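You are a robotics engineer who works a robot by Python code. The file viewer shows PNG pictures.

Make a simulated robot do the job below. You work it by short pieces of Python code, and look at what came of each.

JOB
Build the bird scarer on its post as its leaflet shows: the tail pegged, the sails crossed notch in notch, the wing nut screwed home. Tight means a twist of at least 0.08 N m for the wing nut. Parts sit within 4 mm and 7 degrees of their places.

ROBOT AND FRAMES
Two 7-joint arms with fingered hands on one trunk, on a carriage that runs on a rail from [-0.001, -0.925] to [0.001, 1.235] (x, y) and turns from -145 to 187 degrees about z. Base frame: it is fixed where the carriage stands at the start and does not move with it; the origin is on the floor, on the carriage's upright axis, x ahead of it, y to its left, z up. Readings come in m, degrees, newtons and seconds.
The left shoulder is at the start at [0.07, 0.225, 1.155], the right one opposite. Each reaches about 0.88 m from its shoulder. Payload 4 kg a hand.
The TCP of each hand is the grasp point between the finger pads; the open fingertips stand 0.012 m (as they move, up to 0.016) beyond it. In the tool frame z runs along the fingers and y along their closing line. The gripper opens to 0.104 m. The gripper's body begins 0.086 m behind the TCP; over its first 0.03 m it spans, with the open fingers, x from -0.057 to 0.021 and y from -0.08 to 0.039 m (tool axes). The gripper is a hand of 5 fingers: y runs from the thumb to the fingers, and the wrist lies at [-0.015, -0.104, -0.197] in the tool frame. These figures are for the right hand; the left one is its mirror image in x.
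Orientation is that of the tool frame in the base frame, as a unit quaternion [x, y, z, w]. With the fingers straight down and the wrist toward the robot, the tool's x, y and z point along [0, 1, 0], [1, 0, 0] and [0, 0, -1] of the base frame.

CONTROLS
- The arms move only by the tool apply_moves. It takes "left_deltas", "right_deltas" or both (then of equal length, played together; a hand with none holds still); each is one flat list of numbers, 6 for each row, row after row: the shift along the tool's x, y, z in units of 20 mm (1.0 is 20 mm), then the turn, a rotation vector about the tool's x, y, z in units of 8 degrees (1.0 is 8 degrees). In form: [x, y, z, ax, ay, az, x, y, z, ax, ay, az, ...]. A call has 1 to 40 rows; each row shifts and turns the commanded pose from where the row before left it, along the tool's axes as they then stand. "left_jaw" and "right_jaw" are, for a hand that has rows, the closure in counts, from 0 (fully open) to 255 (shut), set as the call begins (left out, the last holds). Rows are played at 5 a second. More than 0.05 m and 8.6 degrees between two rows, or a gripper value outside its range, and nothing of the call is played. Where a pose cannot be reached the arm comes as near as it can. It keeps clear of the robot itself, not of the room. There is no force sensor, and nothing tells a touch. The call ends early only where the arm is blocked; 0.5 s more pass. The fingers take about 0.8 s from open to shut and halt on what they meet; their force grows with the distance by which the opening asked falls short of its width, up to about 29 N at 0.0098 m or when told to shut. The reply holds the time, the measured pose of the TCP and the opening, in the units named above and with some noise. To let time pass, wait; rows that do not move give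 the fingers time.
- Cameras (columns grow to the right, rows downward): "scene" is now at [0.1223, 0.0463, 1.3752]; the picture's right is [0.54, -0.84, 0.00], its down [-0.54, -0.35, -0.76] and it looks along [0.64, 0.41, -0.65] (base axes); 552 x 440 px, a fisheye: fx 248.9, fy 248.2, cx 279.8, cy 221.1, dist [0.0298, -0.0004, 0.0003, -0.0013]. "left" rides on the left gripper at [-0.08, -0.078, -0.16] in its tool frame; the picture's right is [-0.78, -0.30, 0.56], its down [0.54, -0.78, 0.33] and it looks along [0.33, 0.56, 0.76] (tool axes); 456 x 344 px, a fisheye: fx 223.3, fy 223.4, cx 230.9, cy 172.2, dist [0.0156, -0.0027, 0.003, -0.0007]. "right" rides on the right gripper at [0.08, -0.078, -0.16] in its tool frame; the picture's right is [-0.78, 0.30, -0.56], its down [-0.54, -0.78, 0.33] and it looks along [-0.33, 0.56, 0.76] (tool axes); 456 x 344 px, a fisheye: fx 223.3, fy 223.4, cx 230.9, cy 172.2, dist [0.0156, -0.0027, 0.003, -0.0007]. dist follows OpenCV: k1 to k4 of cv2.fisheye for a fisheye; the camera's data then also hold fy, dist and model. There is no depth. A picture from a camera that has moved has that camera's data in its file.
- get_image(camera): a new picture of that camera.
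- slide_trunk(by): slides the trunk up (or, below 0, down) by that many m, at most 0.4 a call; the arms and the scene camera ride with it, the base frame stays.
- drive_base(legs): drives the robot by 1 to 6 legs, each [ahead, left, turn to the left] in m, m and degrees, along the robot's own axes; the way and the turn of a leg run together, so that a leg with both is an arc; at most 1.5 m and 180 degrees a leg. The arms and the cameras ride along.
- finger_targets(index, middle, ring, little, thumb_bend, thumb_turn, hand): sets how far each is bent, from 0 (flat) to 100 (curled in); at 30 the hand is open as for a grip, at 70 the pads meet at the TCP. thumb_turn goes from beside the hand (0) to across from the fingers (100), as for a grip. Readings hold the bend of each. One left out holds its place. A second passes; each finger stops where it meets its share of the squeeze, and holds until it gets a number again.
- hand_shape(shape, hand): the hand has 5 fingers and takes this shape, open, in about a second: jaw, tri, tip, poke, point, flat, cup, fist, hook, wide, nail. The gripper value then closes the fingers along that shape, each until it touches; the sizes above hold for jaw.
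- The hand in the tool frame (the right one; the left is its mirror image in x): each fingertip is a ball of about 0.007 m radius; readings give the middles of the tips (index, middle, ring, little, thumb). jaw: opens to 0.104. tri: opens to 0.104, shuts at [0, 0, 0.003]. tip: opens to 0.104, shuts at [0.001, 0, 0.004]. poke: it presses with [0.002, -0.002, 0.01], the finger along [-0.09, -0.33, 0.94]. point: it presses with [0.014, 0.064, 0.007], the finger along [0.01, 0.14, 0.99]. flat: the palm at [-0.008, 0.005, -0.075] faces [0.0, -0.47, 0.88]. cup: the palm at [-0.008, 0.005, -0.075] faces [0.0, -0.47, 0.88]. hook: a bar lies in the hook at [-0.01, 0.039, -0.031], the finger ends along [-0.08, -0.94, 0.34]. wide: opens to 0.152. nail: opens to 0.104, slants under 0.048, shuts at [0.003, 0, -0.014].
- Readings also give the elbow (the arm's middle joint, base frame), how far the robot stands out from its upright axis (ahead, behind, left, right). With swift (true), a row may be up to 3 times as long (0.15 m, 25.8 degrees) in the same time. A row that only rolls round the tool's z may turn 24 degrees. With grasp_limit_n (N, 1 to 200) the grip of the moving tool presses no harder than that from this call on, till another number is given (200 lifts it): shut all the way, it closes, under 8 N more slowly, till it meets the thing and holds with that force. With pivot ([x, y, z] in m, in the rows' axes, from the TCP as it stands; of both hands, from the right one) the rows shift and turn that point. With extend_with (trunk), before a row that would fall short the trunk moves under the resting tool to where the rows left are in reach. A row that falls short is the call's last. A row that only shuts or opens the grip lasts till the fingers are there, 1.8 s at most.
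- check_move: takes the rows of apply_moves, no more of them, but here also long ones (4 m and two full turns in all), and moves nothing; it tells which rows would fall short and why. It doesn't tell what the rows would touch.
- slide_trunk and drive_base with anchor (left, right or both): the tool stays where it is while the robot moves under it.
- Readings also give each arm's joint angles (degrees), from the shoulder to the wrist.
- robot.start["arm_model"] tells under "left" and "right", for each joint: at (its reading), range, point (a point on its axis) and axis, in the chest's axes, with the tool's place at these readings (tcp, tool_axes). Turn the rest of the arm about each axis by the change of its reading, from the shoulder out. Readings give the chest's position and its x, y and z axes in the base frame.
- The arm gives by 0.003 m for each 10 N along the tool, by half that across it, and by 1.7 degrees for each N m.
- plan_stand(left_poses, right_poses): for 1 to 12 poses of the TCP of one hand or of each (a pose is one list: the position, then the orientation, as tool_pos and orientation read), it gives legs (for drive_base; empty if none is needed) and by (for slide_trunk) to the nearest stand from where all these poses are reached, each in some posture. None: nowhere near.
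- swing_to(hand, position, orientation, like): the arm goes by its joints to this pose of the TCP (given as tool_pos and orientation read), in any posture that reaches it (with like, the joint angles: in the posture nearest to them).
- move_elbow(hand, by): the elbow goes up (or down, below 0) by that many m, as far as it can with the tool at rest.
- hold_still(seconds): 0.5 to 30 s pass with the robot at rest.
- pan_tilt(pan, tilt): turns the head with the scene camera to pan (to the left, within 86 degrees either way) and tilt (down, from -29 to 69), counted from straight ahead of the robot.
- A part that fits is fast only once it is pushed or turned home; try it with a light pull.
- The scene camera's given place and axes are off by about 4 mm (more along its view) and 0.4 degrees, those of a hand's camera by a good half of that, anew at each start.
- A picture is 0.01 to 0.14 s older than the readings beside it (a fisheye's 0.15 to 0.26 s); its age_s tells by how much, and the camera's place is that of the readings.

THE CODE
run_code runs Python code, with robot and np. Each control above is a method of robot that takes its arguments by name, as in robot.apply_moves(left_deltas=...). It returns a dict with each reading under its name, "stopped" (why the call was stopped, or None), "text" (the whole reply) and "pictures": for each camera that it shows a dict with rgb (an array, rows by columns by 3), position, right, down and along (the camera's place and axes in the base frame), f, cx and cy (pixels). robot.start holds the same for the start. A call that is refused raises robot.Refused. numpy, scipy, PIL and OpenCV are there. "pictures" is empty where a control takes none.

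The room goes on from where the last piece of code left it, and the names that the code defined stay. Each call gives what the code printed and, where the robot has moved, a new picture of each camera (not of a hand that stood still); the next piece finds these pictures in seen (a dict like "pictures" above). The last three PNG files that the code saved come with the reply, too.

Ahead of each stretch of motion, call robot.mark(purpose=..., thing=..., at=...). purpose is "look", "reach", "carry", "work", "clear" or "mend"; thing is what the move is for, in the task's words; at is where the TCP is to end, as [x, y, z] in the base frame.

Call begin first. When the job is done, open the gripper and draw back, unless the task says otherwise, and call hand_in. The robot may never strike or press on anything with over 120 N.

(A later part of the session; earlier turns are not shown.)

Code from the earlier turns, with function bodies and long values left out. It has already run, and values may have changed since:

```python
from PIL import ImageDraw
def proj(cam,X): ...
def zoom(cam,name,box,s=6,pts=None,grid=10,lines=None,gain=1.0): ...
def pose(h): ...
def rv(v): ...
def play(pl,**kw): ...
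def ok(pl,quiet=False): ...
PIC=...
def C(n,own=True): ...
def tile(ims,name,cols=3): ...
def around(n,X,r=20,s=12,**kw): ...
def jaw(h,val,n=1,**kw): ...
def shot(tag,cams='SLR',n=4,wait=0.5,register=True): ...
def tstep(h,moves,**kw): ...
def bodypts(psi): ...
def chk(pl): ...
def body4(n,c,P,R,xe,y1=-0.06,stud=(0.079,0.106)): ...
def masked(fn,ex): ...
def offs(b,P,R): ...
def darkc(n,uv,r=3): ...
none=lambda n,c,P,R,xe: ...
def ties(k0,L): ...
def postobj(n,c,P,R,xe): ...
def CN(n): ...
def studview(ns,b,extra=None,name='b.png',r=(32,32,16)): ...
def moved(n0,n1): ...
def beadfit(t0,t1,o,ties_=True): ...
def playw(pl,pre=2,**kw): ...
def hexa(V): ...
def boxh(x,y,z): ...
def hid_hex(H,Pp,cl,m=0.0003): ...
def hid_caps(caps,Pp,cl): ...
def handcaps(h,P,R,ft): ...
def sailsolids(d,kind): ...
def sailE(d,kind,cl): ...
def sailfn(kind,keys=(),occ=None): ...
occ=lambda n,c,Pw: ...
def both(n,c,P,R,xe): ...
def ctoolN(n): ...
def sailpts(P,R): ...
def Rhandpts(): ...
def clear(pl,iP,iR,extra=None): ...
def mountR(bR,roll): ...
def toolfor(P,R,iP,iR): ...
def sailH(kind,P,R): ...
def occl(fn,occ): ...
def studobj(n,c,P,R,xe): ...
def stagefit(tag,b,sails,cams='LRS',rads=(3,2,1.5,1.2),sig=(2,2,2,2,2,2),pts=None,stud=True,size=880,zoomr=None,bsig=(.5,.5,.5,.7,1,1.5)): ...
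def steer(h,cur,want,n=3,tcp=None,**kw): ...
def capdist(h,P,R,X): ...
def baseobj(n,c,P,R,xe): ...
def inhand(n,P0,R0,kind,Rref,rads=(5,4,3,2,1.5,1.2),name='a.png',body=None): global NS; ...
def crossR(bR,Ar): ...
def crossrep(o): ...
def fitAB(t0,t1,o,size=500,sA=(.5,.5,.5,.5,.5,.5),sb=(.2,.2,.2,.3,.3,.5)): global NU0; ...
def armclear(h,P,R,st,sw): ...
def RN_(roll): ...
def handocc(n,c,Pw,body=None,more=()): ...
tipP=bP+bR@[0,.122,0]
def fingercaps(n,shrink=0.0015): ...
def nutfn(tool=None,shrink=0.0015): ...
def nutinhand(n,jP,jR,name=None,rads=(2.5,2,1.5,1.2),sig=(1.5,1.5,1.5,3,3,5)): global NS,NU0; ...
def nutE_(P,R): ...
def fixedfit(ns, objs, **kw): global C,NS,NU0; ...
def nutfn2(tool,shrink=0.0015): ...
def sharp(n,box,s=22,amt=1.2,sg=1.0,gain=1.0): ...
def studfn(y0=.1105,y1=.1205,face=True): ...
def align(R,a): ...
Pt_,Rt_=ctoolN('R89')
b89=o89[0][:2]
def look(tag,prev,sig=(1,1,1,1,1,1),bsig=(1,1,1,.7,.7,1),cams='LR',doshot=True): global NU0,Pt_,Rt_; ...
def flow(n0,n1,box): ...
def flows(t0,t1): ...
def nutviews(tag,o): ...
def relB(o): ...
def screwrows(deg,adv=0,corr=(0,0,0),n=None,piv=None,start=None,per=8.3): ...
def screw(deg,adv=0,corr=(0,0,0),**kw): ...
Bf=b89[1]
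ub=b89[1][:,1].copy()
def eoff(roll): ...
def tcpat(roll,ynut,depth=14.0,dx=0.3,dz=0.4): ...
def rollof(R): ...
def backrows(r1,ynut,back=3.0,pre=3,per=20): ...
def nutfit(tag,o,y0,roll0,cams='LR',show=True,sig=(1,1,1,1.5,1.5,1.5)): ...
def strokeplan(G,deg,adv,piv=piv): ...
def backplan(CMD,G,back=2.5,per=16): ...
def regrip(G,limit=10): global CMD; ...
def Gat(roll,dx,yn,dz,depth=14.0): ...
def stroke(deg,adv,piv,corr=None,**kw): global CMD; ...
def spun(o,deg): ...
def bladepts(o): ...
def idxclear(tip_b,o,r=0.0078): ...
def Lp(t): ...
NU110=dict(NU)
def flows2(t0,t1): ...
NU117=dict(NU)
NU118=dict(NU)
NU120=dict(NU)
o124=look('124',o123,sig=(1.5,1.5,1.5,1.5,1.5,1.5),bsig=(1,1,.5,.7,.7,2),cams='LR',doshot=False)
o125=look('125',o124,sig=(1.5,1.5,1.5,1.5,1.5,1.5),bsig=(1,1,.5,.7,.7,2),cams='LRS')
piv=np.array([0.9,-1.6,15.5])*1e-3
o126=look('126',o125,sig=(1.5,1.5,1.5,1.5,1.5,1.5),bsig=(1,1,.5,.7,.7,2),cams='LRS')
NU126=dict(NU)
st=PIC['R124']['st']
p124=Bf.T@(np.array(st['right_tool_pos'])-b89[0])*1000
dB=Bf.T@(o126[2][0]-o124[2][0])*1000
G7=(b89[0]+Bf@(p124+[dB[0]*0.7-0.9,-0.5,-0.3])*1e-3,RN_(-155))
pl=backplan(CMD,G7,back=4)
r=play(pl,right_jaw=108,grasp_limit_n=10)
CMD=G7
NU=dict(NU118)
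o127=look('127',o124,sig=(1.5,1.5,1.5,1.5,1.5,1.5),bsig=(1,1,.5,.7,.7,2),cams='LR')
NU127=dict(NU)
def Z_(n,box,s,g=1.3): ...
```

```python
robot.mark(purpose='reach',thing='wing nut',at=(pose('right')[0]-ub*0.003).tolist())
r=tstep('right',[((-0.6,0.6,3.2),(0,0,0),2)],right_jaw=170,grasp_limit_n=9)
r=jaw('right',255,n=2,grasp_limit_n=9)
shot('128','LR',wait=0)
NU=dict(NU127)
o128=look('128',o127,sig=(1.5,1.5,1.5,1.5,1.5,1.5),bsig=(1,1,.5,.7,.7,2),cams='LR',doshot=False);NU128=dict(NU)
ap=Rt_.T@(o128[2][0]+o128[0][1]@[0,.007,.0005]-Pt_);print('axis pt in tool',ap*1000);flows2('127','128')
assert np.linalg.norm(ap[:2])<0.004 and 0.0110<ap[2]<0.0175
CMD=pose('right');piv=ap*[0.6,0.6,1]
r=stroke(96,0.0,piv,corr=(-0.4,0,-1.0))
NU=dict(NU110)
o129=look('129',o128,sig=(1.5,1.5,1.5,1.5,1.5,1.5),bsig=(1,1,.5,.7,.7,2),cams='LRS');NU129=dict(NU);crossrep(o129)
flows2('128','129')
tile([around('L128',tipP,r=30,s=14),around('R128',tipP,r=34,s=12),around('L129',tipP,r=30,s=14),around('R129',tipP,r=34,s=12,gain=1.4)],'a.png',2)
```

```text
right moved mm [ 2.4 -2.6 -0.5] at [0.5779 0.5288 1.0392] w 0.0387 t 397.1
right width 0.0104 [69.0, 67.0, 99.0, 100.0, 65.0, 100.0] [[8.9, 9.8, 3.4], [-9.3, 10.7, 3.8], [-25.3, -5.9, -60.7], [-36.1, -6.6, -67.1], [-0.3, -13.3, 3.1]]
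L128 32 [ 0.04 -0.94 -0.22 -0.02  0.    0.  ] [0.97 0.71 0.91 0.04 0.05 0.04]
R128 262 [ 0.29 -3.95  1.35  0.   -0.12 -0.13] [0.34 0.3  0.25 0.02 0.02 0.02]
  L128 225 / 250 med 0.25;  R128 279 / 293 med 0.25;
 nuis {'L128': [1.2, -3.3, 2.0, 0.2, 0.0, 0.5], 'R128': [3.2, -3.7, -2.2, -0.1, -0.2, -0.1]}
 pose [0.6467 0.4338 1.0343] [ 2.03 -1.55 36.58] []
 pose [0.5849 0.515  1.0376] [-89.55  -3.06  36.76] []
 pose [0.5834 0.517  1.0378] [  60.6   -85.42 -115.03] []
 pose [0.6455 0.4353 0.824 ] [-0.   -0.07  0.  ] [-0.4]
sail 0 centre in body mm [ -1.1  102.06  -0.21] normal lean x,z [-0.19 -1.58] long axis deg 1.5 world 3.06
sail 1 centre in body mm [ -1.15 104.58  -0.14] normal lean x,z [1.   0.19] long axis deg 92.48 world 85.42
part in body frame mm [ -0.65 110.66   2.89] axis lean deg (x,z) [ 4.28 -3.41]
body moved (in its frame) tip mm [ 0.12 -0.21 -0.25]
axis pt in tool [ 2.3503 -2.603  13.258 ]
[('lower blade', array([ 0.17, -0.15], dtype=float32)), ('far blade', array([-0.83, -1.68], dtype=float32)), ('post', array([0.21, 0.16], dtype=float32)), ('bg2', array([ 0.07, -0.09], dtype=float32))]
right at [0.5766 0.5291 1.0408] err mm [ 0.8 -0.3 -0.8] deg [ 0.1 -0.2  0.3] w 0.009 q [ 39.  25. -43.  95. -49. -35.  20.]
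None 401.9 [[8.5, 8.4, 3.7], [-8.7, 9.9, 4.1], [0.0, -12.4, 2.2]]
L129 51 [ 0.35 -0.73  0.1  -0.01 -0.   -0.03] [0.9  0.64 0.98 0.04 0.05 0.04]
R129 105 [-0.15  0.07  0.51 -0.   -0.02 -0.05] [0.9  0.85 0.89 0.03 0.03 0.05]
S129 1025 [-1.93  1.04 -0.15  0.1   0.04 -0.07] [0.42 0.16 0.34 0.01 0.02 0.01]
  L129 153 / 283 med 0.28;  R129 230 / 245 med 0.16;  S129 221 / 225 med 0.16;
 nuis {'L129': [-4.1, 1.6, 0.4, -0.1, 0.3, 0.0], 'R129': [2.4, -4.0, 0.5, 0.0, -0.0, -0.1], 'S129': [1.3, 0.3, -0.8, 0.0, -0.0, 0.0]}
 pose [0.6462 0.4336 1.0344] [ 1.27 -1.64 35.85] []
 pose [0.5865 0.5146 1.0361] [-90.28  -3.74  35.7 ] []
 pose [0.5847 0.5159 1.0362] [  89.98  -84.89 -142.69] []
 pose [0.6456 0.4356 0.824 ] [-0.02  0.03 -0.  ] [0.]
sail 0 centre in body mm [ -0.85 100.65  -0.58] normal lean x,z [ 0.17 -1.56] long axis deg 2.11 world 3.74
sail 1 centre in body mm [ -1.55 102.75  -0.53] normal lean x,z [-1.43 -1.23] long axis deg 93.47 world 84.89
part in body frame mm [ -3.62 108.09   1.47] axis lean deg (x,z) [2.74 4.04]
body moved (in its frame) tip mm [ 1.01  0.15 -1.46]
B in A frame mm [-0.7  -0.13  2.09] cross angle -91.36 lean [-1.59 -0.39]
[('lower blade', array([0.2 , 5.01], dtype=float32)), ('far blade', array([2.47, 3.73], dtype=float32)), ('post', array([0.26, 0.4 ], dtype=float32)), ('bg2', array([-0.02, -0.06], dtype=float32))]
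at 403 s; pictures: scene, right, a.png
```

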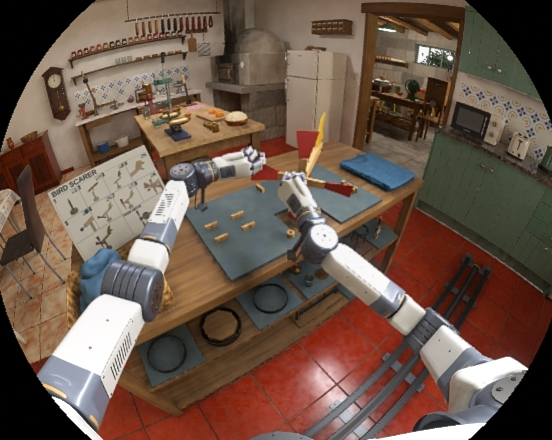

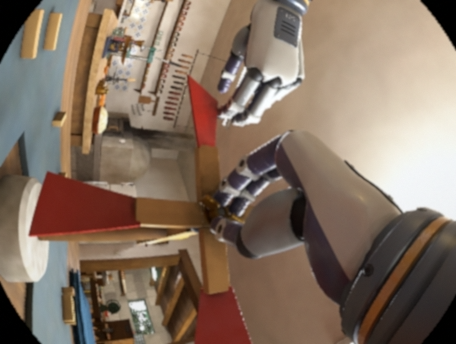

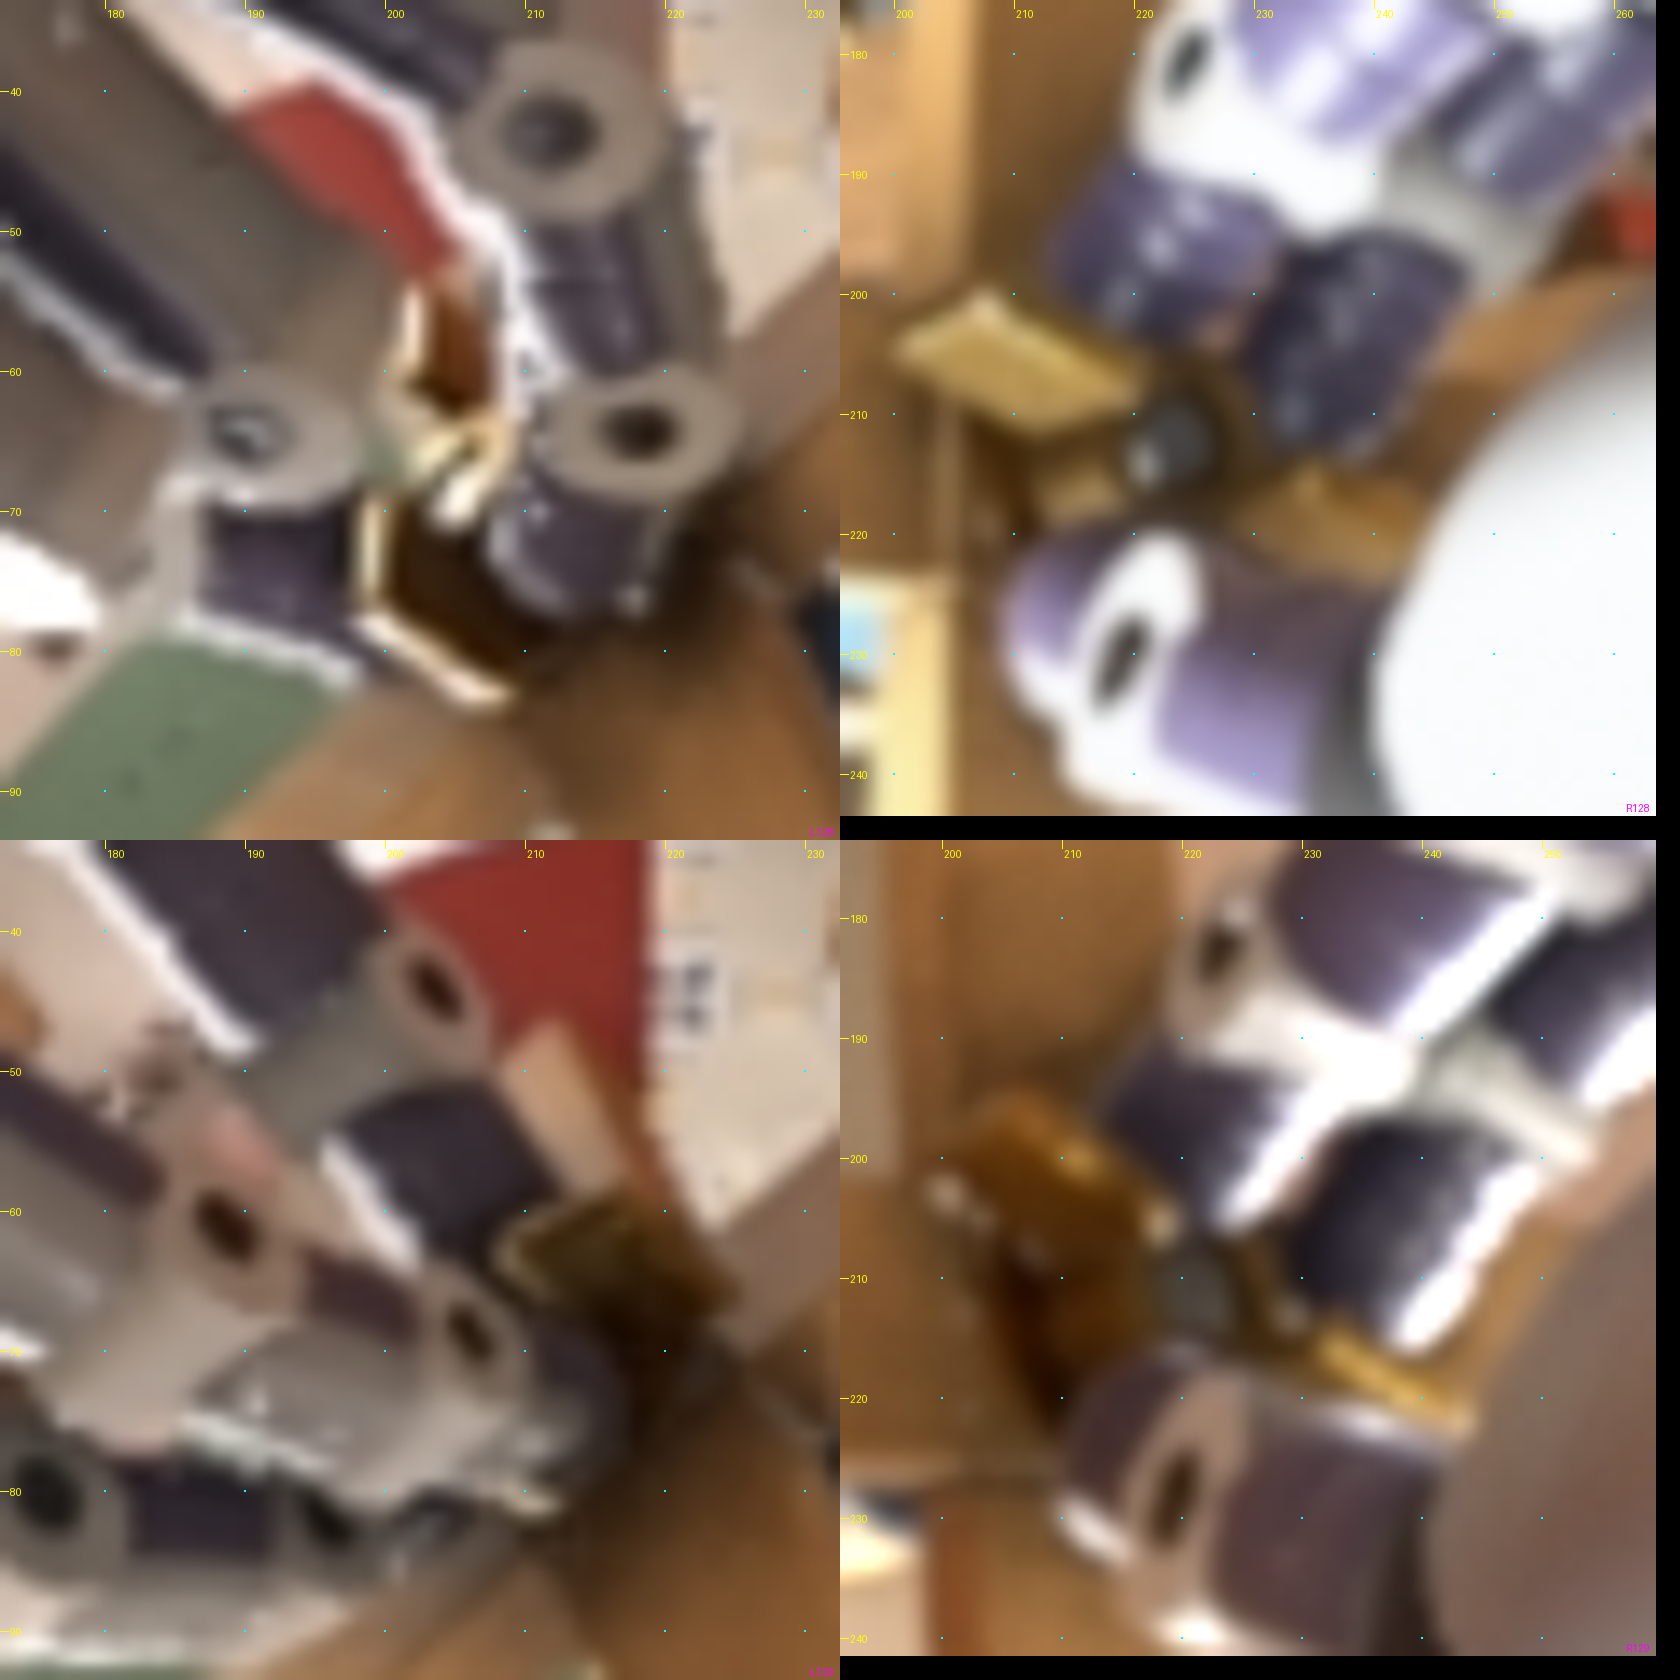

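```python
piv=np.array([2.0,-1.2,14.5])*1e-3
r=stroke(84,-0.4,piv,corr=(0,0,-0.3))
NU=dict(NU126)
o130=look('130',o126,sig=(1.5,1.5,1.5,1.5,1.5,1.5),bsig=(1,1,.5,.7,.7,2),cams='LRS');NU130=dict(NU);crossrep(o130)
flows2('126','130')
tile([around('L130',tipP,r=30,s=14),around('R130',tipP,r=34,s=12,gain=1.6)],'a.png',2)
```

```text
right at [0.5725 0.5272 1.0381] err mm [-1.1 -1.2 -1.1] deg [-0.  -0.2  0.3] w 0.0088 q [  38.   -2.  -33.   68. -100.  -71.  118.]
None 405.3 [[7.7, 9.0, 3.3], [-8.6, 10.2, 4.1], [0.3, -11.6, 1.5]]
L130 14 [-0.15  0.46  0.03 -0.05 -0.01  0.01] [0.87 0.74 0.93 0.04 0.06 0.05]
R130 0 [0. 0. 0. 0. 0. 0.] [1.   1.   1.   0.06 0.06 0.06]
S130 1024 [-0.97  1.16  0.2   0.1  -0.01 -0.04] [0.46 0.19 0.32 0.01 0.02 0.01]
  L130 248 / 274 med 0.2;  R130 226 / 259 med 0.3;  S130 247 / 251 med 0.2;
 nuis {'L130': [2.4, -4.7, 4.5, 0.4, -0.3, 0.4], 'R130': [4.6, -2.6, 0.6, -0.1, 0.0, 0.0], 'S130': [1.7, -0.1, -0.7, -0.0, -0.0, 0.0]}
 pose [0.6461 0.4324 1.0345] [ 1.87 -0.35 35.77] []
 pose [0.5856 0.5143 1.0368] [-88.64  -3.11  35.82] []
 pose [0.5855 0.5165 1.0369] [  66.24  -84.65 -119.55] []
 pose [0.6465 0.4353 0.824 ] [-0.    0.01 -0.  ] [-0.3]
sail 0 centre in body mm [ -1.23 101.8   -1.01] normal lean x,z [-0.12 -0.51] long axis deg 2.75 world 3.11
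sail 1 centre in body mm [ -0.06 103.68  -1.06] normal lean x,z [-1.01  0.29] long axis deg 94.51 world 84.65
part in body frame mm [ -1.54 109.54  -3.67] axis lean deg (x,z) [-3.76  2.8 ]
body moved (in its frame) tip mm [ 0.15 -0.42 -0.24]
B in A frame mm [1.17 0.09 1.88] cross angle -91.76 lean [-0.85 -0.84]
[('lower blade', array([0.2, 3.5], dtype=float32)), ('far blade', array([1.85, 2.77], dtype=float32)), ('post', array([0.57, 0.78], dtype=float32)), ('bg2', array([0.07, 0.02], dtype=float32))]
at 406 s; pictures: scene, right, a.png
```

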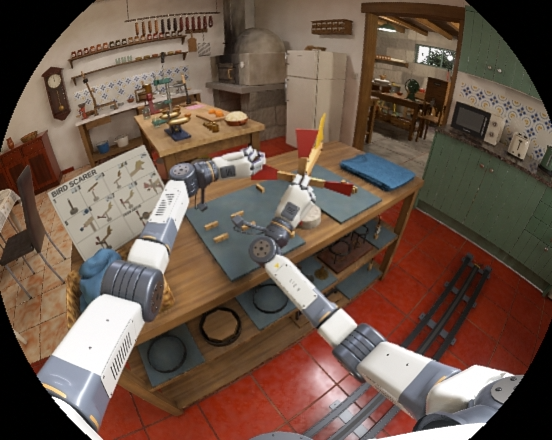

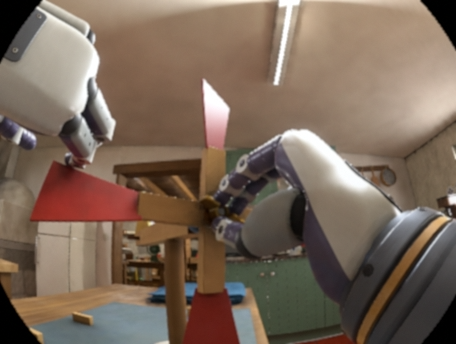

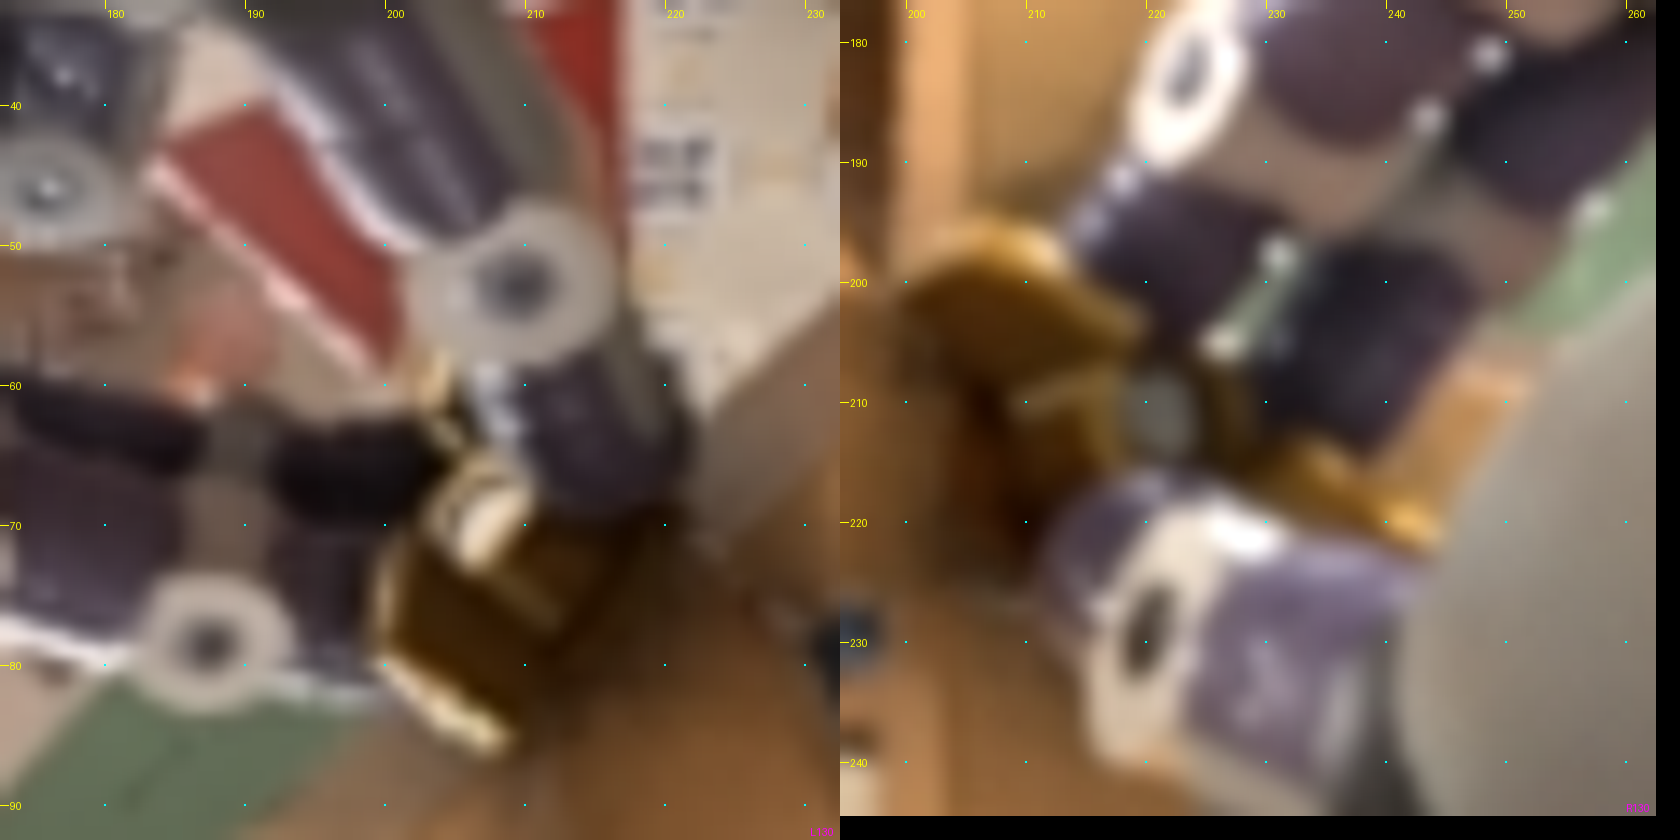

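```python
st=PIC['R128']['st'];p128=Bf.T@(np.array(st['right_tool_pos'])-b89[0])*1000;dB=Bf.T@(o130[2][0]-o128[2][0])*1000;print(p128,dB)
G8=(b89[0]+Bf@(p128+[dB[0]*0.7-1.2,-1.0,1.0])*1e-3,RN_(-151))
CMD=((CMD[0]+pose('right')[0])/2,CMD[1])
pl=backplan(CMD,G8,back=4);assert ok(pl,True)
robot.mark(purpose='reach',thing='wing nut',at=G8[0].tolist())
r=play(pl,right_jaw=108,grasp_limit_n=9);CMD=G8;print(r['stopped'])
NU=dict(NU127)
o131=look('131',o127,sig=(1.5,1.5,1.5,1.5,1.5,1.5),bsig=(1,1,.5,.7,.7,2),cams='LR');NU131=dict(NU);crossrep(o131)
print('axis pt in tool',Rt_.T@(o131[2][0]+o131[0][1]@[0,.0067,.0005]-Pt_)*1000)
flows2('127','131');print('base',flow('L127','L131',(322,15,385,75)))
tile([Z_('L131',(188,48,232,92),20),Z_('R131',(196,190,248,236),17)],'b.png',2)
```

```text
[  0.6155 116.879    2.7502] [ 1.4059 -1.6184 -0.9216]
right at [0.5797 0.5274 1.0408] err mm [ 2.1 -2.1  0.1] deg [-0.1  0.1  0.3] w 0.0591 q [ 85.  29. -84.  90.  32. -72. -71.]
None
L131 22 [-0.03  0.29  0.04 -0.01  0.01 -0.01] [0.99 0.94 1.   0.04 0.06 0.05]
R131 278 [ 1.09 -3.32  0.89  0.01 -0.13 -0.26] [0.32 0.29 0.23 0.02 0.02 0.02]
  L131 229 / 259 med 0.24;  R131 248 / 292 med 0.25;
 nuis {'L131': [3.4, -5.3, 3.5, 0.2, -0.0, 0.3], 'R131': [5.6, -5.2, -1.7, -0.2, -0.2, -0.1]}
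 pose [0.6459 0.4336 1.0344] [ 2.06 -0.91 35.37] []
 pose [0.5853 0.5161 1.0374] [-87.79  -2.95  36.16] []
 pose [0.5854 0.5181 1.0374] [  60.55  -85.23 -115.79] []
 pose [0.6458 0.4346 0.824 ] [ 0.02 -0.05 -0.  ] [-0.3]
sail 0 centre in body mm [ -1.62 102.41  -0.64] normal lean x,z [-0.87  0.16] long axis deg 2.01 world 2.95
sail 1 centre in body mm [ -0.46 103.98  -0.73] normal lean x,z [0.56 0.27] long axis deg 93.27 world 85.23
part in body frame mm [ -3.14 110.34   4.12] axis lean deg (x,z) [ 2.86 -2.88]
body moved (in its frame) tip mm [ 2.03  0.07 -0.09]
B in A frame mm [1.19 0.13 1.56] cross angle -91.26 lean [ 1.43 -0.07]
axis pt in tool [ 0.529   0.3767 13.8684]
[('lower blade', array([0.01, 2.49], dtype=float32)), ('far blade', array([2.07, 1.76], dtype=float32)), ('post', array([0.38, 0.68], dtype=float32)), ('bg2', array([-0.02,  0.  ], dtype=float32))]
base [0.08 1.38]
at 411 s; pictures: scene, right, a.png, b.png
```

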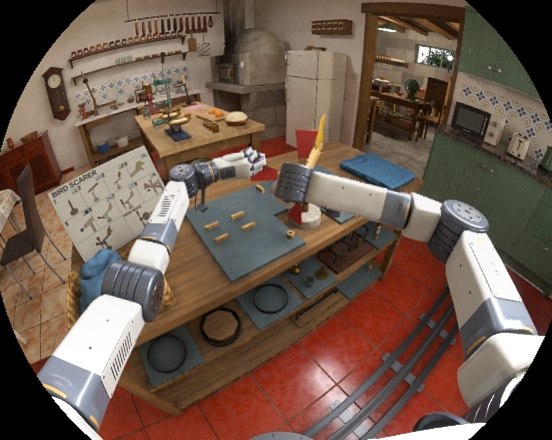

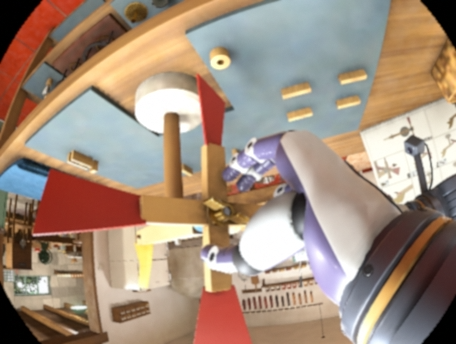

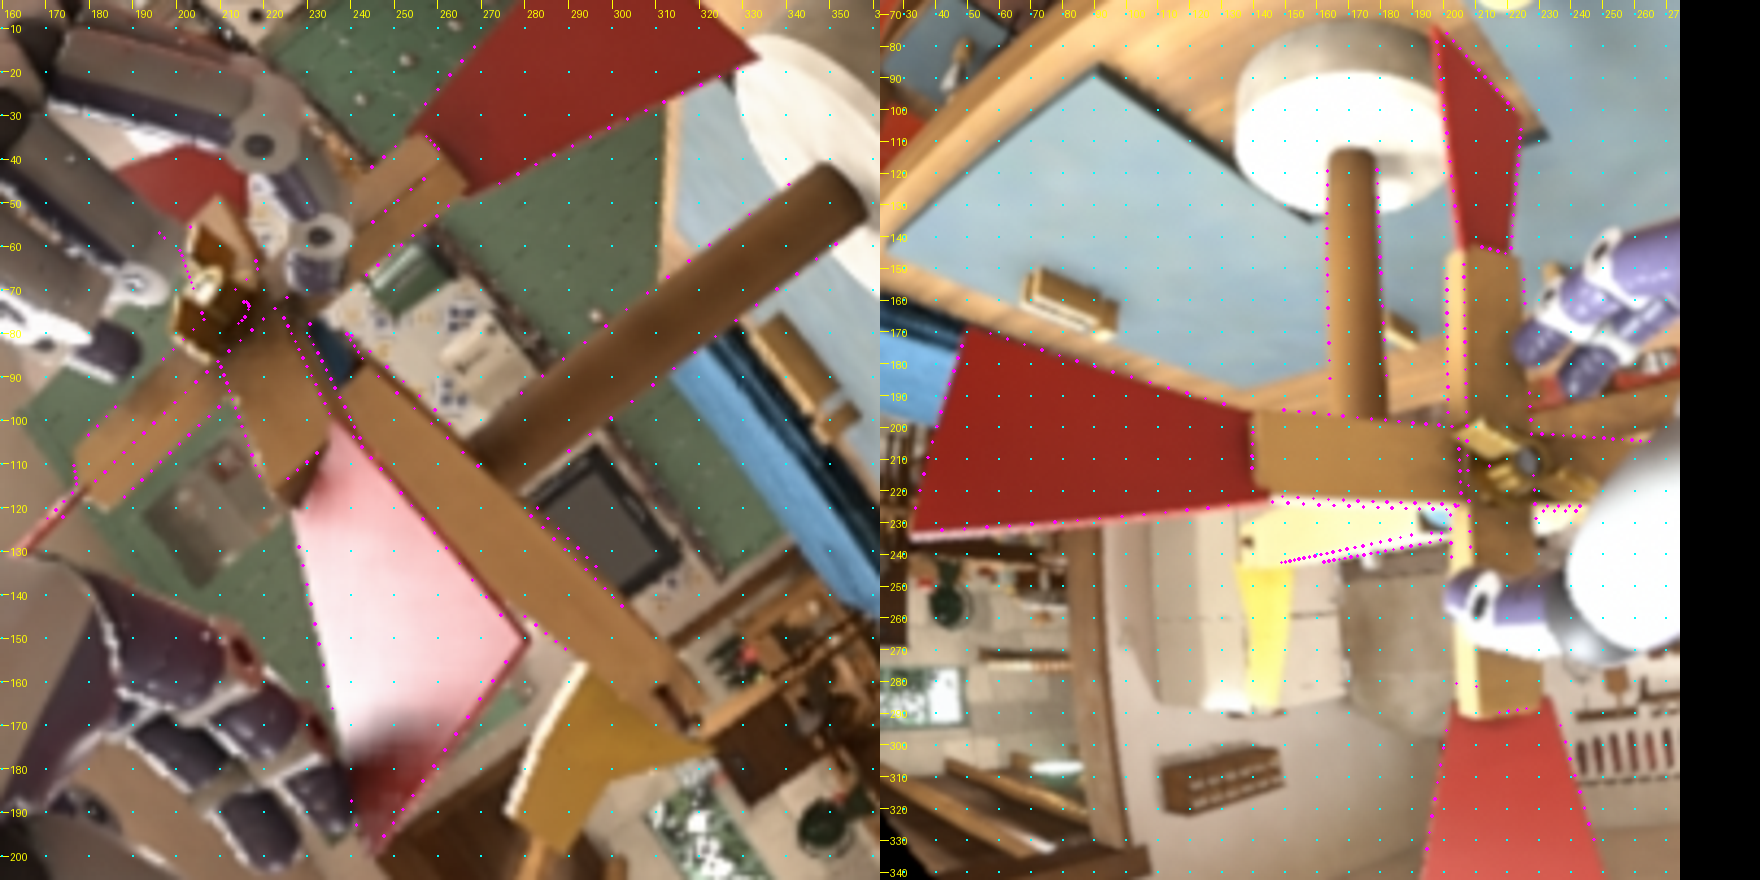

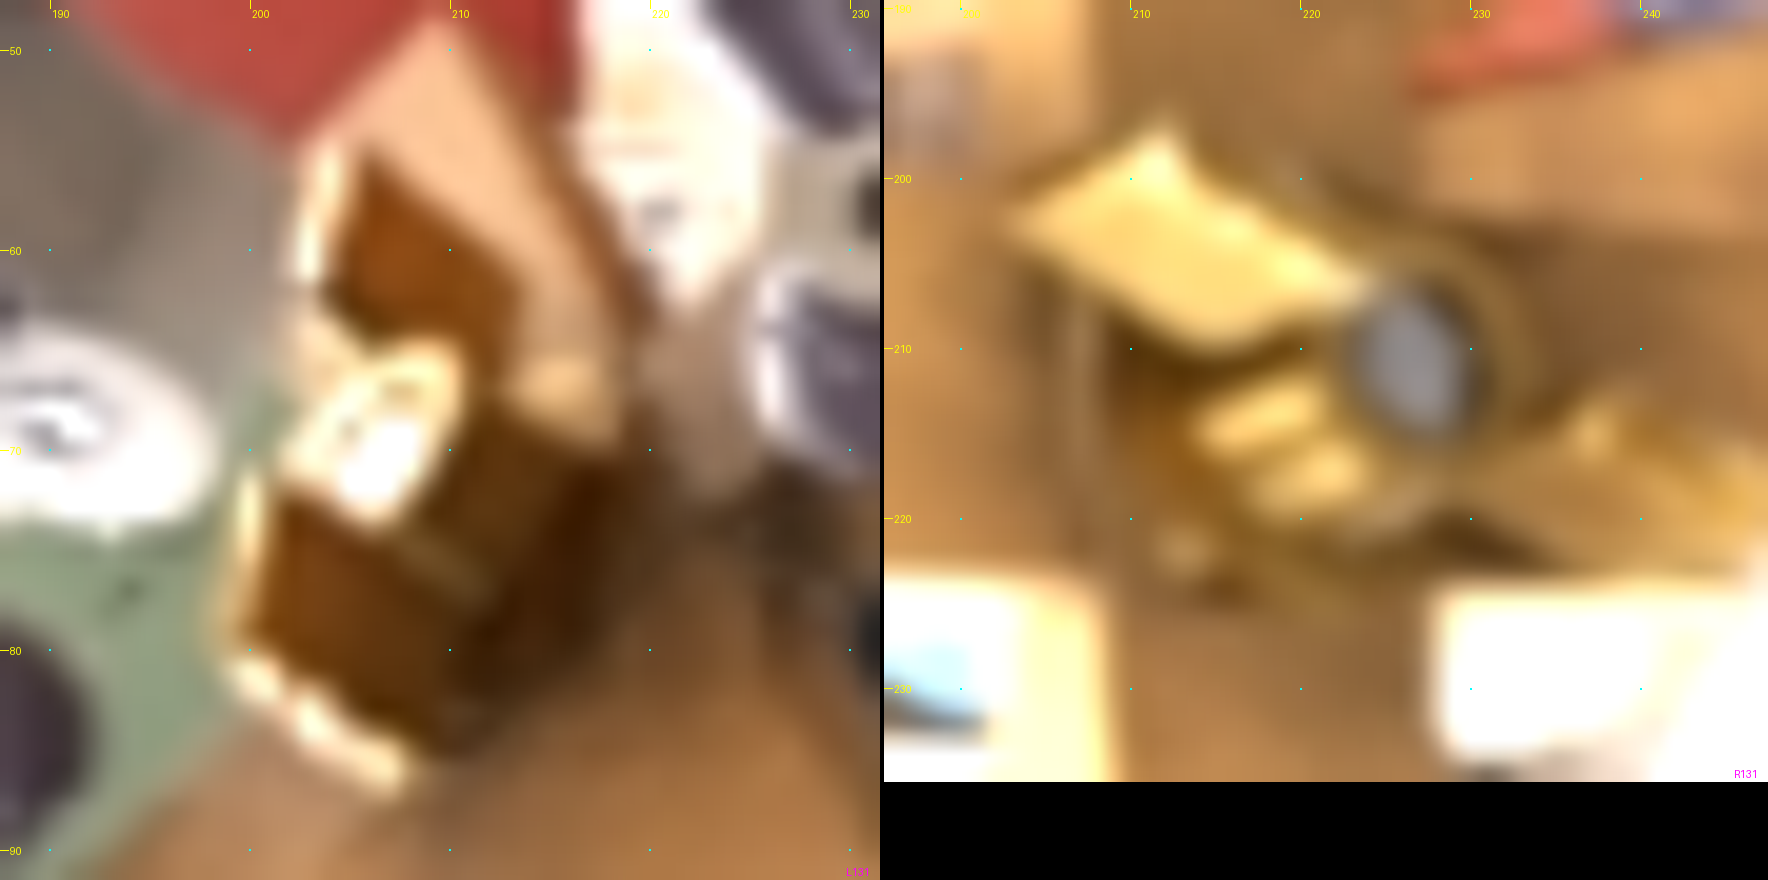

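```python
r=jaw('right',255,n=3,grasp_limit_n=10)
shot('132','LR',wait=0)
NU=dict(NU131)
o132=look('132',o131,sig=(1.5,1.5,1.5,1.5,1.5,1.5),bsig=(1,1,.5,.7,.7,2),cams='LR',doshot=False);NU132=dict(NU)
ap=Rt_.T@(o132[2][0]+o132[0][1]@[0,.0067,.0005]-Pt_);print('axis pt in tool',ap*1000);flows2('131','132')
assert np.linalg.norm(ap[:2])<0.004 and 0.0110<ap[2]<0.0175
CMD=pose('right');piv=ap*[0.7,0.7,1]
r=stroke(64,-0.1,piv,corr=(-0.5,0,-0.3))
NU=dict(NU120)
o133=look('133',o132,sig=(1.5,1.5,1.5,1.5,1.5,1.5),bsig=(1,1,.5,.7,.7,2),cams='LR');NU133=dict(NU);crossrep(o133)
flows2('132','133')
tile([around('L132',tipP,r=30,s=14),around('R132',tipP,r=34,s=12),around('L133',tipP,r=30,s=14),around('R133',tipP,r=34,s=12,gain=1.4)],'a.png',2)
```

```text
right width 0.0093 [68.0, 70.0, 100.0, 100.0, 65.0, 100.0] [[9.3, 8.4, 4.4], [-9.1, 7.6, 2.5], [-24.1, -7.6, -63.4], [-36.0, -7.4, -67.6], [-0.4, -13.7, 2.2]]
L132 37 [-0.05 -0.94 -0.26 -0.02 -0.01 -0.01] [0.98 0.75 0.99 0.04 0.05 0.04]
R132 273 [ 0.42 -3.59  0.62  0.01 -0.09 -0.21] [0.3  0.35 0.26 0.03 0.02 0.02]
  L132 215 / 254 med 0.2;  R132 171 / 288 med 0.26;
 nuis {'L132': [0.4, -4.4, 1.3, 0.0, 0.2, 0.6], 'R132': [4.9, -5.2, -1.5, -0.2, -0.2, -0.2]}
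 pose [0.6461 0.433  1.0343] [ 1.61 -0.74 34.87] []
 pose [0.5852 0.5154 1.0372] [-86.96  -2.93  34.9 ] []
 pose [0.5845 0.5198 1.0377] [  70.    -86.79 -120.8 ] []
 pose [0.6461 0.4347 0.824 ] [-0.01 -0.04  0.  ] [-0.3]
sail 0 centre in body mm [ -2.78 102.41   0.04] normal lean x,z [-0.14  1.43] long axis deg 2.18 world 2.93
sail 1 centre in body mm [ -0.82 106.42   0.43] normal lean x,z [-4.34 -0.45] long axis deg 92.18 world 86.79
part in body frame mm [ -2.94 111.68   4.55] axis lean deg (x,z) [ 2.27 -2.29]
body moved (in its frame) tip mm [ 0.83 -0.55 -1.04]
axis pt in tool [ 0.6803 -0.5027 12.8305]
[('lower blade', array([ 0.3, -2.1], dtype=float32)), ('far blade', array([-4.77, -5.08], dtype=float32)), ('post', array([0.15, 0.02], dtype=float32)), ('bg2', array([ 0.07, -0.08], dtype=float32))]
right at [0.5781 0.5297 1.0407] err mm [-0.3 -0.1 -0.6] deg [ 0.1 -0.2 -0.1] w 0.0064 q [ 56.  35. -60.  99. -16. -44. -12.]
None 416.0 [[9.9, 9.5, 4.2], [-9.0, 6.9, 3.3], [-0.2, -12.3, 1.7]]
L133 42 [ 0.09 -0.46 -0.03 -0.03 -0.01 -0.01] [0.98 0.84 0.99 0.04 0.05 0.04]
R133 321 [-1.28 -1.51  0.84 -0.08  0.   -0.12] [0.37 0.56 0.53 0.02 0.02 0.03]
  L133 216 / 287 med 0.27;  R133 224 / 272 med 0.17;
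 nuis {'L133': [1.7, -5.9, 1.9, 0.2, -0.4, 0.5], 'R133': [3.7, -5.1, -2.1, -0.1, 0.0, -0.1]}
 pose [0.6469 0.4331 1.0346] [ 0.59 -0.44 36.03] []
 pose [0.5851 0.5161 1.0348] [-89.26  -4.06  35.97] []
 pose [0.5844 0.5168 1.037 ] [  76.28  -84.82 -131.47] []
 pose [0.6455 0.435  0.824 ] [ 0.03 -0.01 -0.  ] [-0.4]
sail 0 centre in body mm [ -1.14 103.45  -0.82] normal lean x,z [0.02 0.15] long axis deg 3.62 world 4.06
sail 1 centre in body mm [ -1.26 104.46   1.36] normal lean x,z [1.18 0.63] long axis deg 94.62 world 84.82
part in body frame mm [ -2.51 110.26   3.75] axis lean deg (x,z) [4.26 2.88]
body moved (in its frame) tip mm [-1.72 -0.48 -1.87]
B in A frame mm [ 0.01 -2.18  1.02] cross angle -90.99 lean [ 1.19 -0.41]
[('lower blade', array([0.14, 7.23], dtype=float32)), ('far blade', array([4.01, 5.22], dtype=float32)), ('post', array([-0.02,  0.14], dtype=float32)), ('bg2', array([-0.03,  0.01], dtype=float32))]
at 417 s; pictures: scene, right, a.png
```

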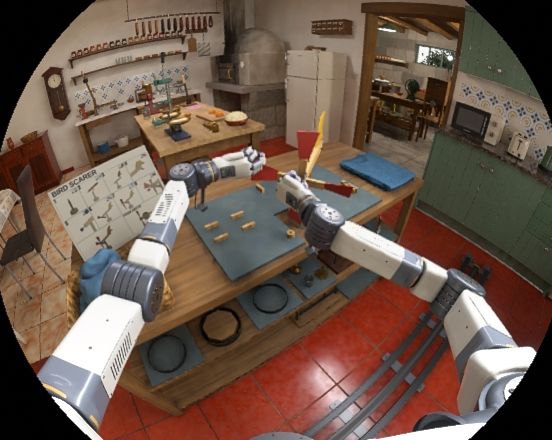

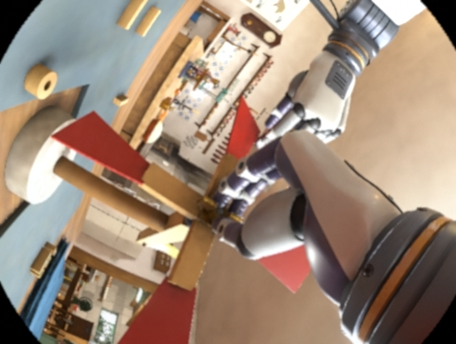

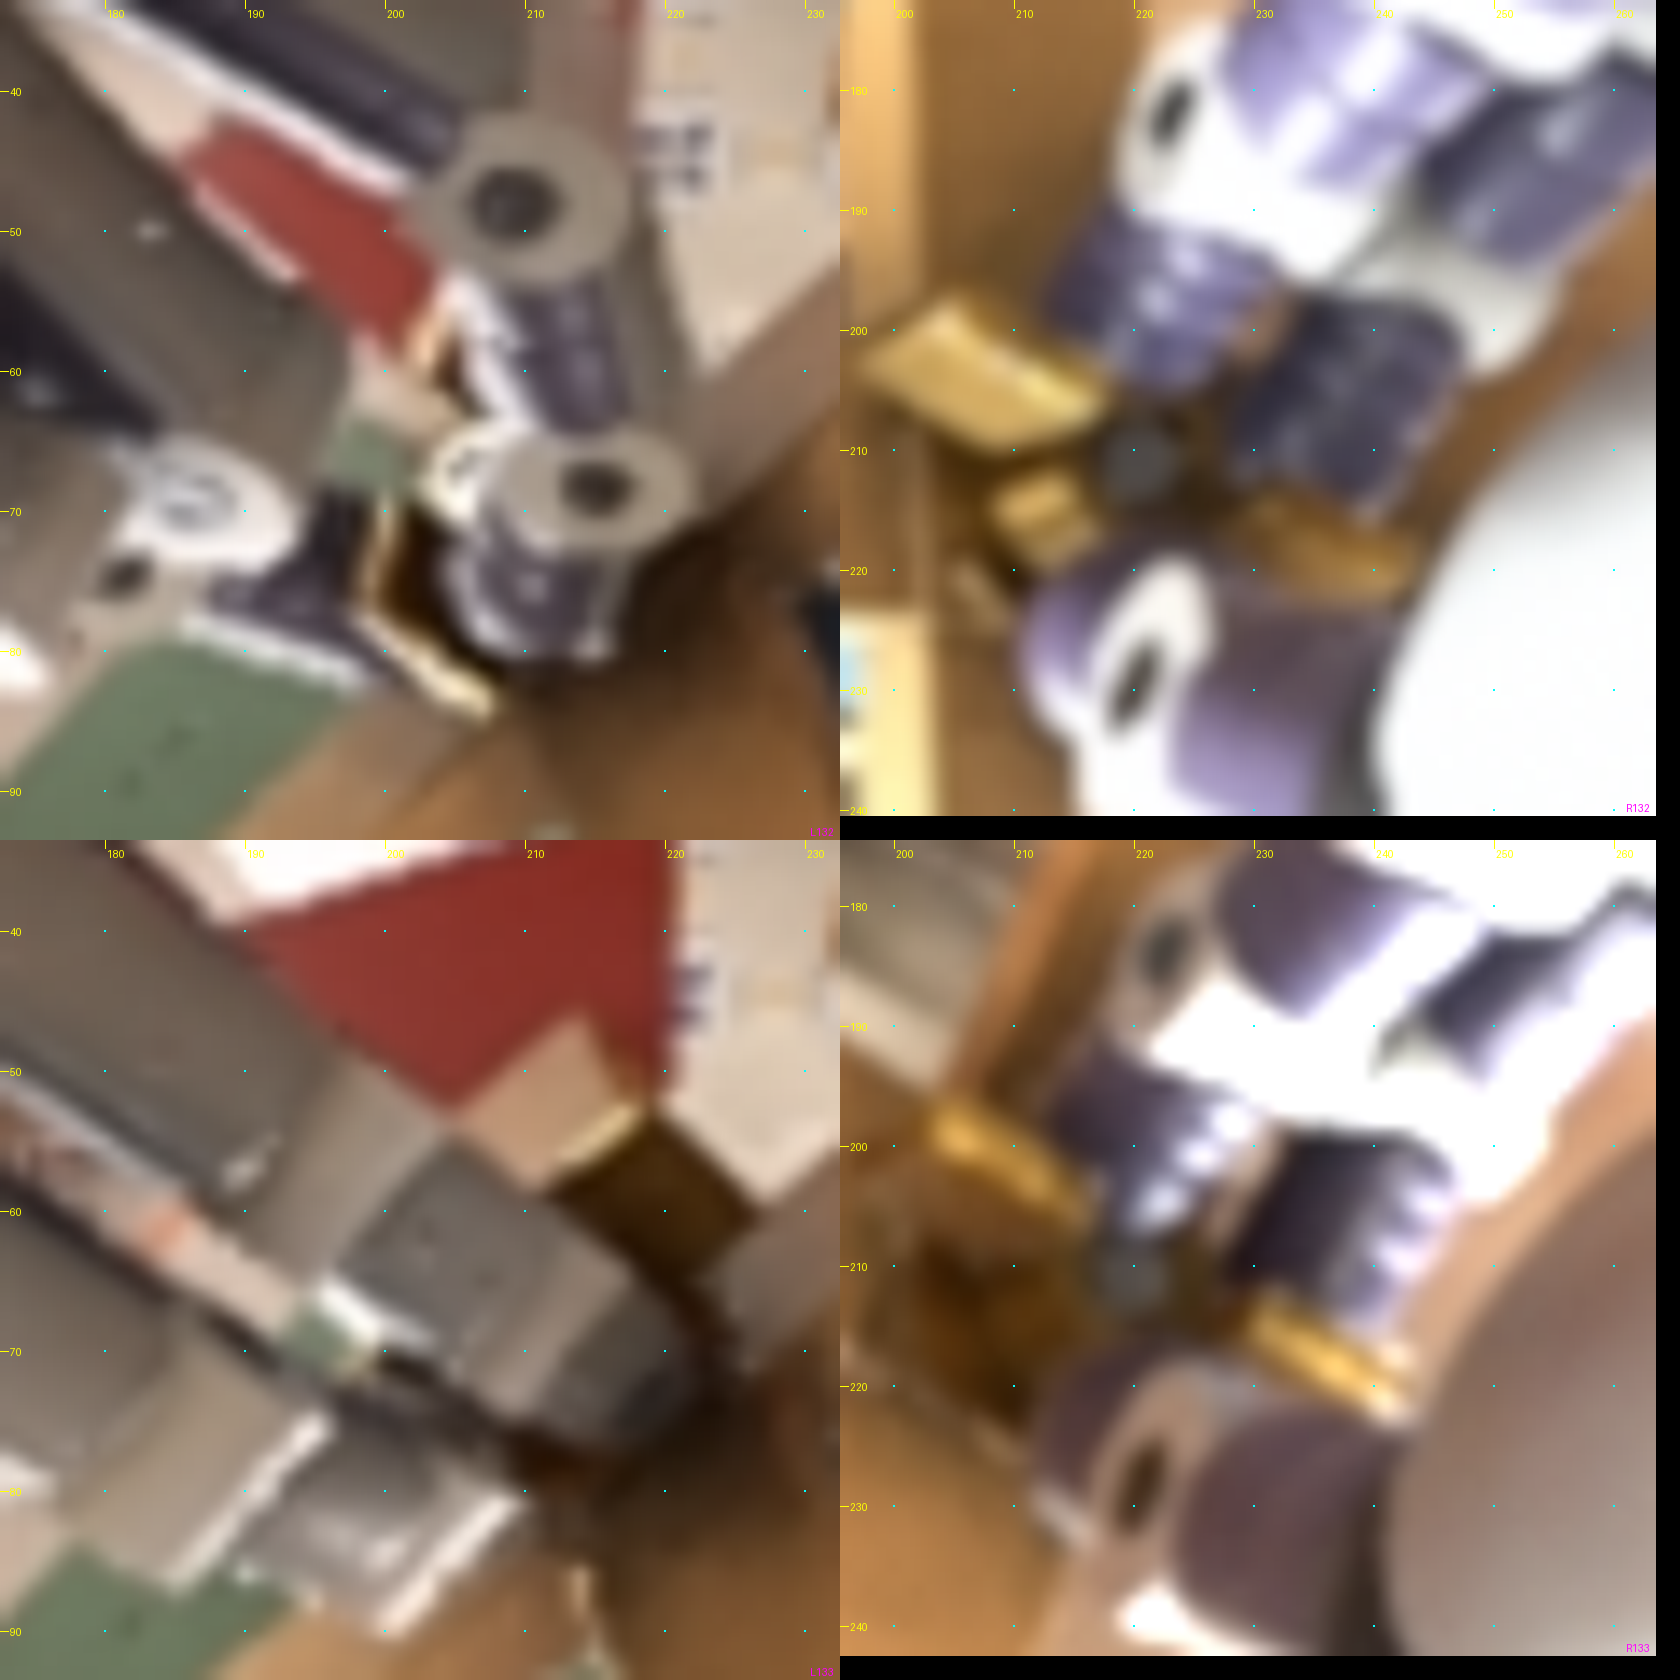

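```python
NU=dict(NU120)
Q=rv(Bf[:,0]*-1.3);pre=[(o131[0][0],Q@o131[0][1])]+[(o131[0][0]+Q@(x[0]-o131[0][0]),Q@x[1]) for x in o131[1:3]]
NU0={k[0]:v for k,v in NU.items()}
o133=stagefit('133',pre[0],[(1,*pre[1]),(-1,*pre[2])],cams='LR',rads=(4,3,2,1.5,1.2),sig=(2,2,2,2,2,2),bsig=(1,1,.5,1,.7,2),stud=False);NU133=dict(NU);crossrep(o133)
Pt_,Rt_=ctoolN('R133');ap=Rt_.T@(o133[2][0]+o133[0][1]@[0,.0067,.0005]-Pt_);print('axis pt in tool',ap*1000)
print('B rel 131',Bf.T@(o133[2][0]-o131[2][0])*1000)
c=CN('R133');print(proj(c,Pt_+Rt_@(ap-[0,0,.012])))
```

```text
L133 253 / 291 med 0.24;  R133 263 / 287 med 0.26;
 nuis {'L133': [1.5, -4.5, 1.7, 0.2, -0.1, 0.6], 'R133': [4.6, -5.7, -1.9, -0.1, -0.1, -0.1]}
 pose [0.6468 0.4336 1.0344] [ 0.39 -0.58 36.3 ] []
 pose [0.585  0.5163 1.0343] [-89.16  -4.26  36.04] []
 pose [0.5848 0.5159 1.0343] [  89.46  -84.16 -142.68] []
 pose [0.6456 0.4348 0.824 ] [ 0.01 -0.04 -0.  ] [-0.4]
sail 0 centre in body mm [ -0.9  103.2   -0.82] normal lean x,z [0.21 0.45] long axis deg 3.68 world 4.26
sail 1 centre in body mm [ -1.23 103.03  -0.78] normal lean x,z [-0.48 -0.33] long axis deg 95.26 world 84.16
B in A frame mm [-0.32 -0.06 -0.17] cross angle -91.58 lean [-0.73  0.73]
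axis pt in tool [ 4.9051 -3.7079 15.1468]
B rel 131 [-1.7353 -1.4999 -2.9922]
[[219.618  211.8778]]
at 417 s; pictures: a.png
```

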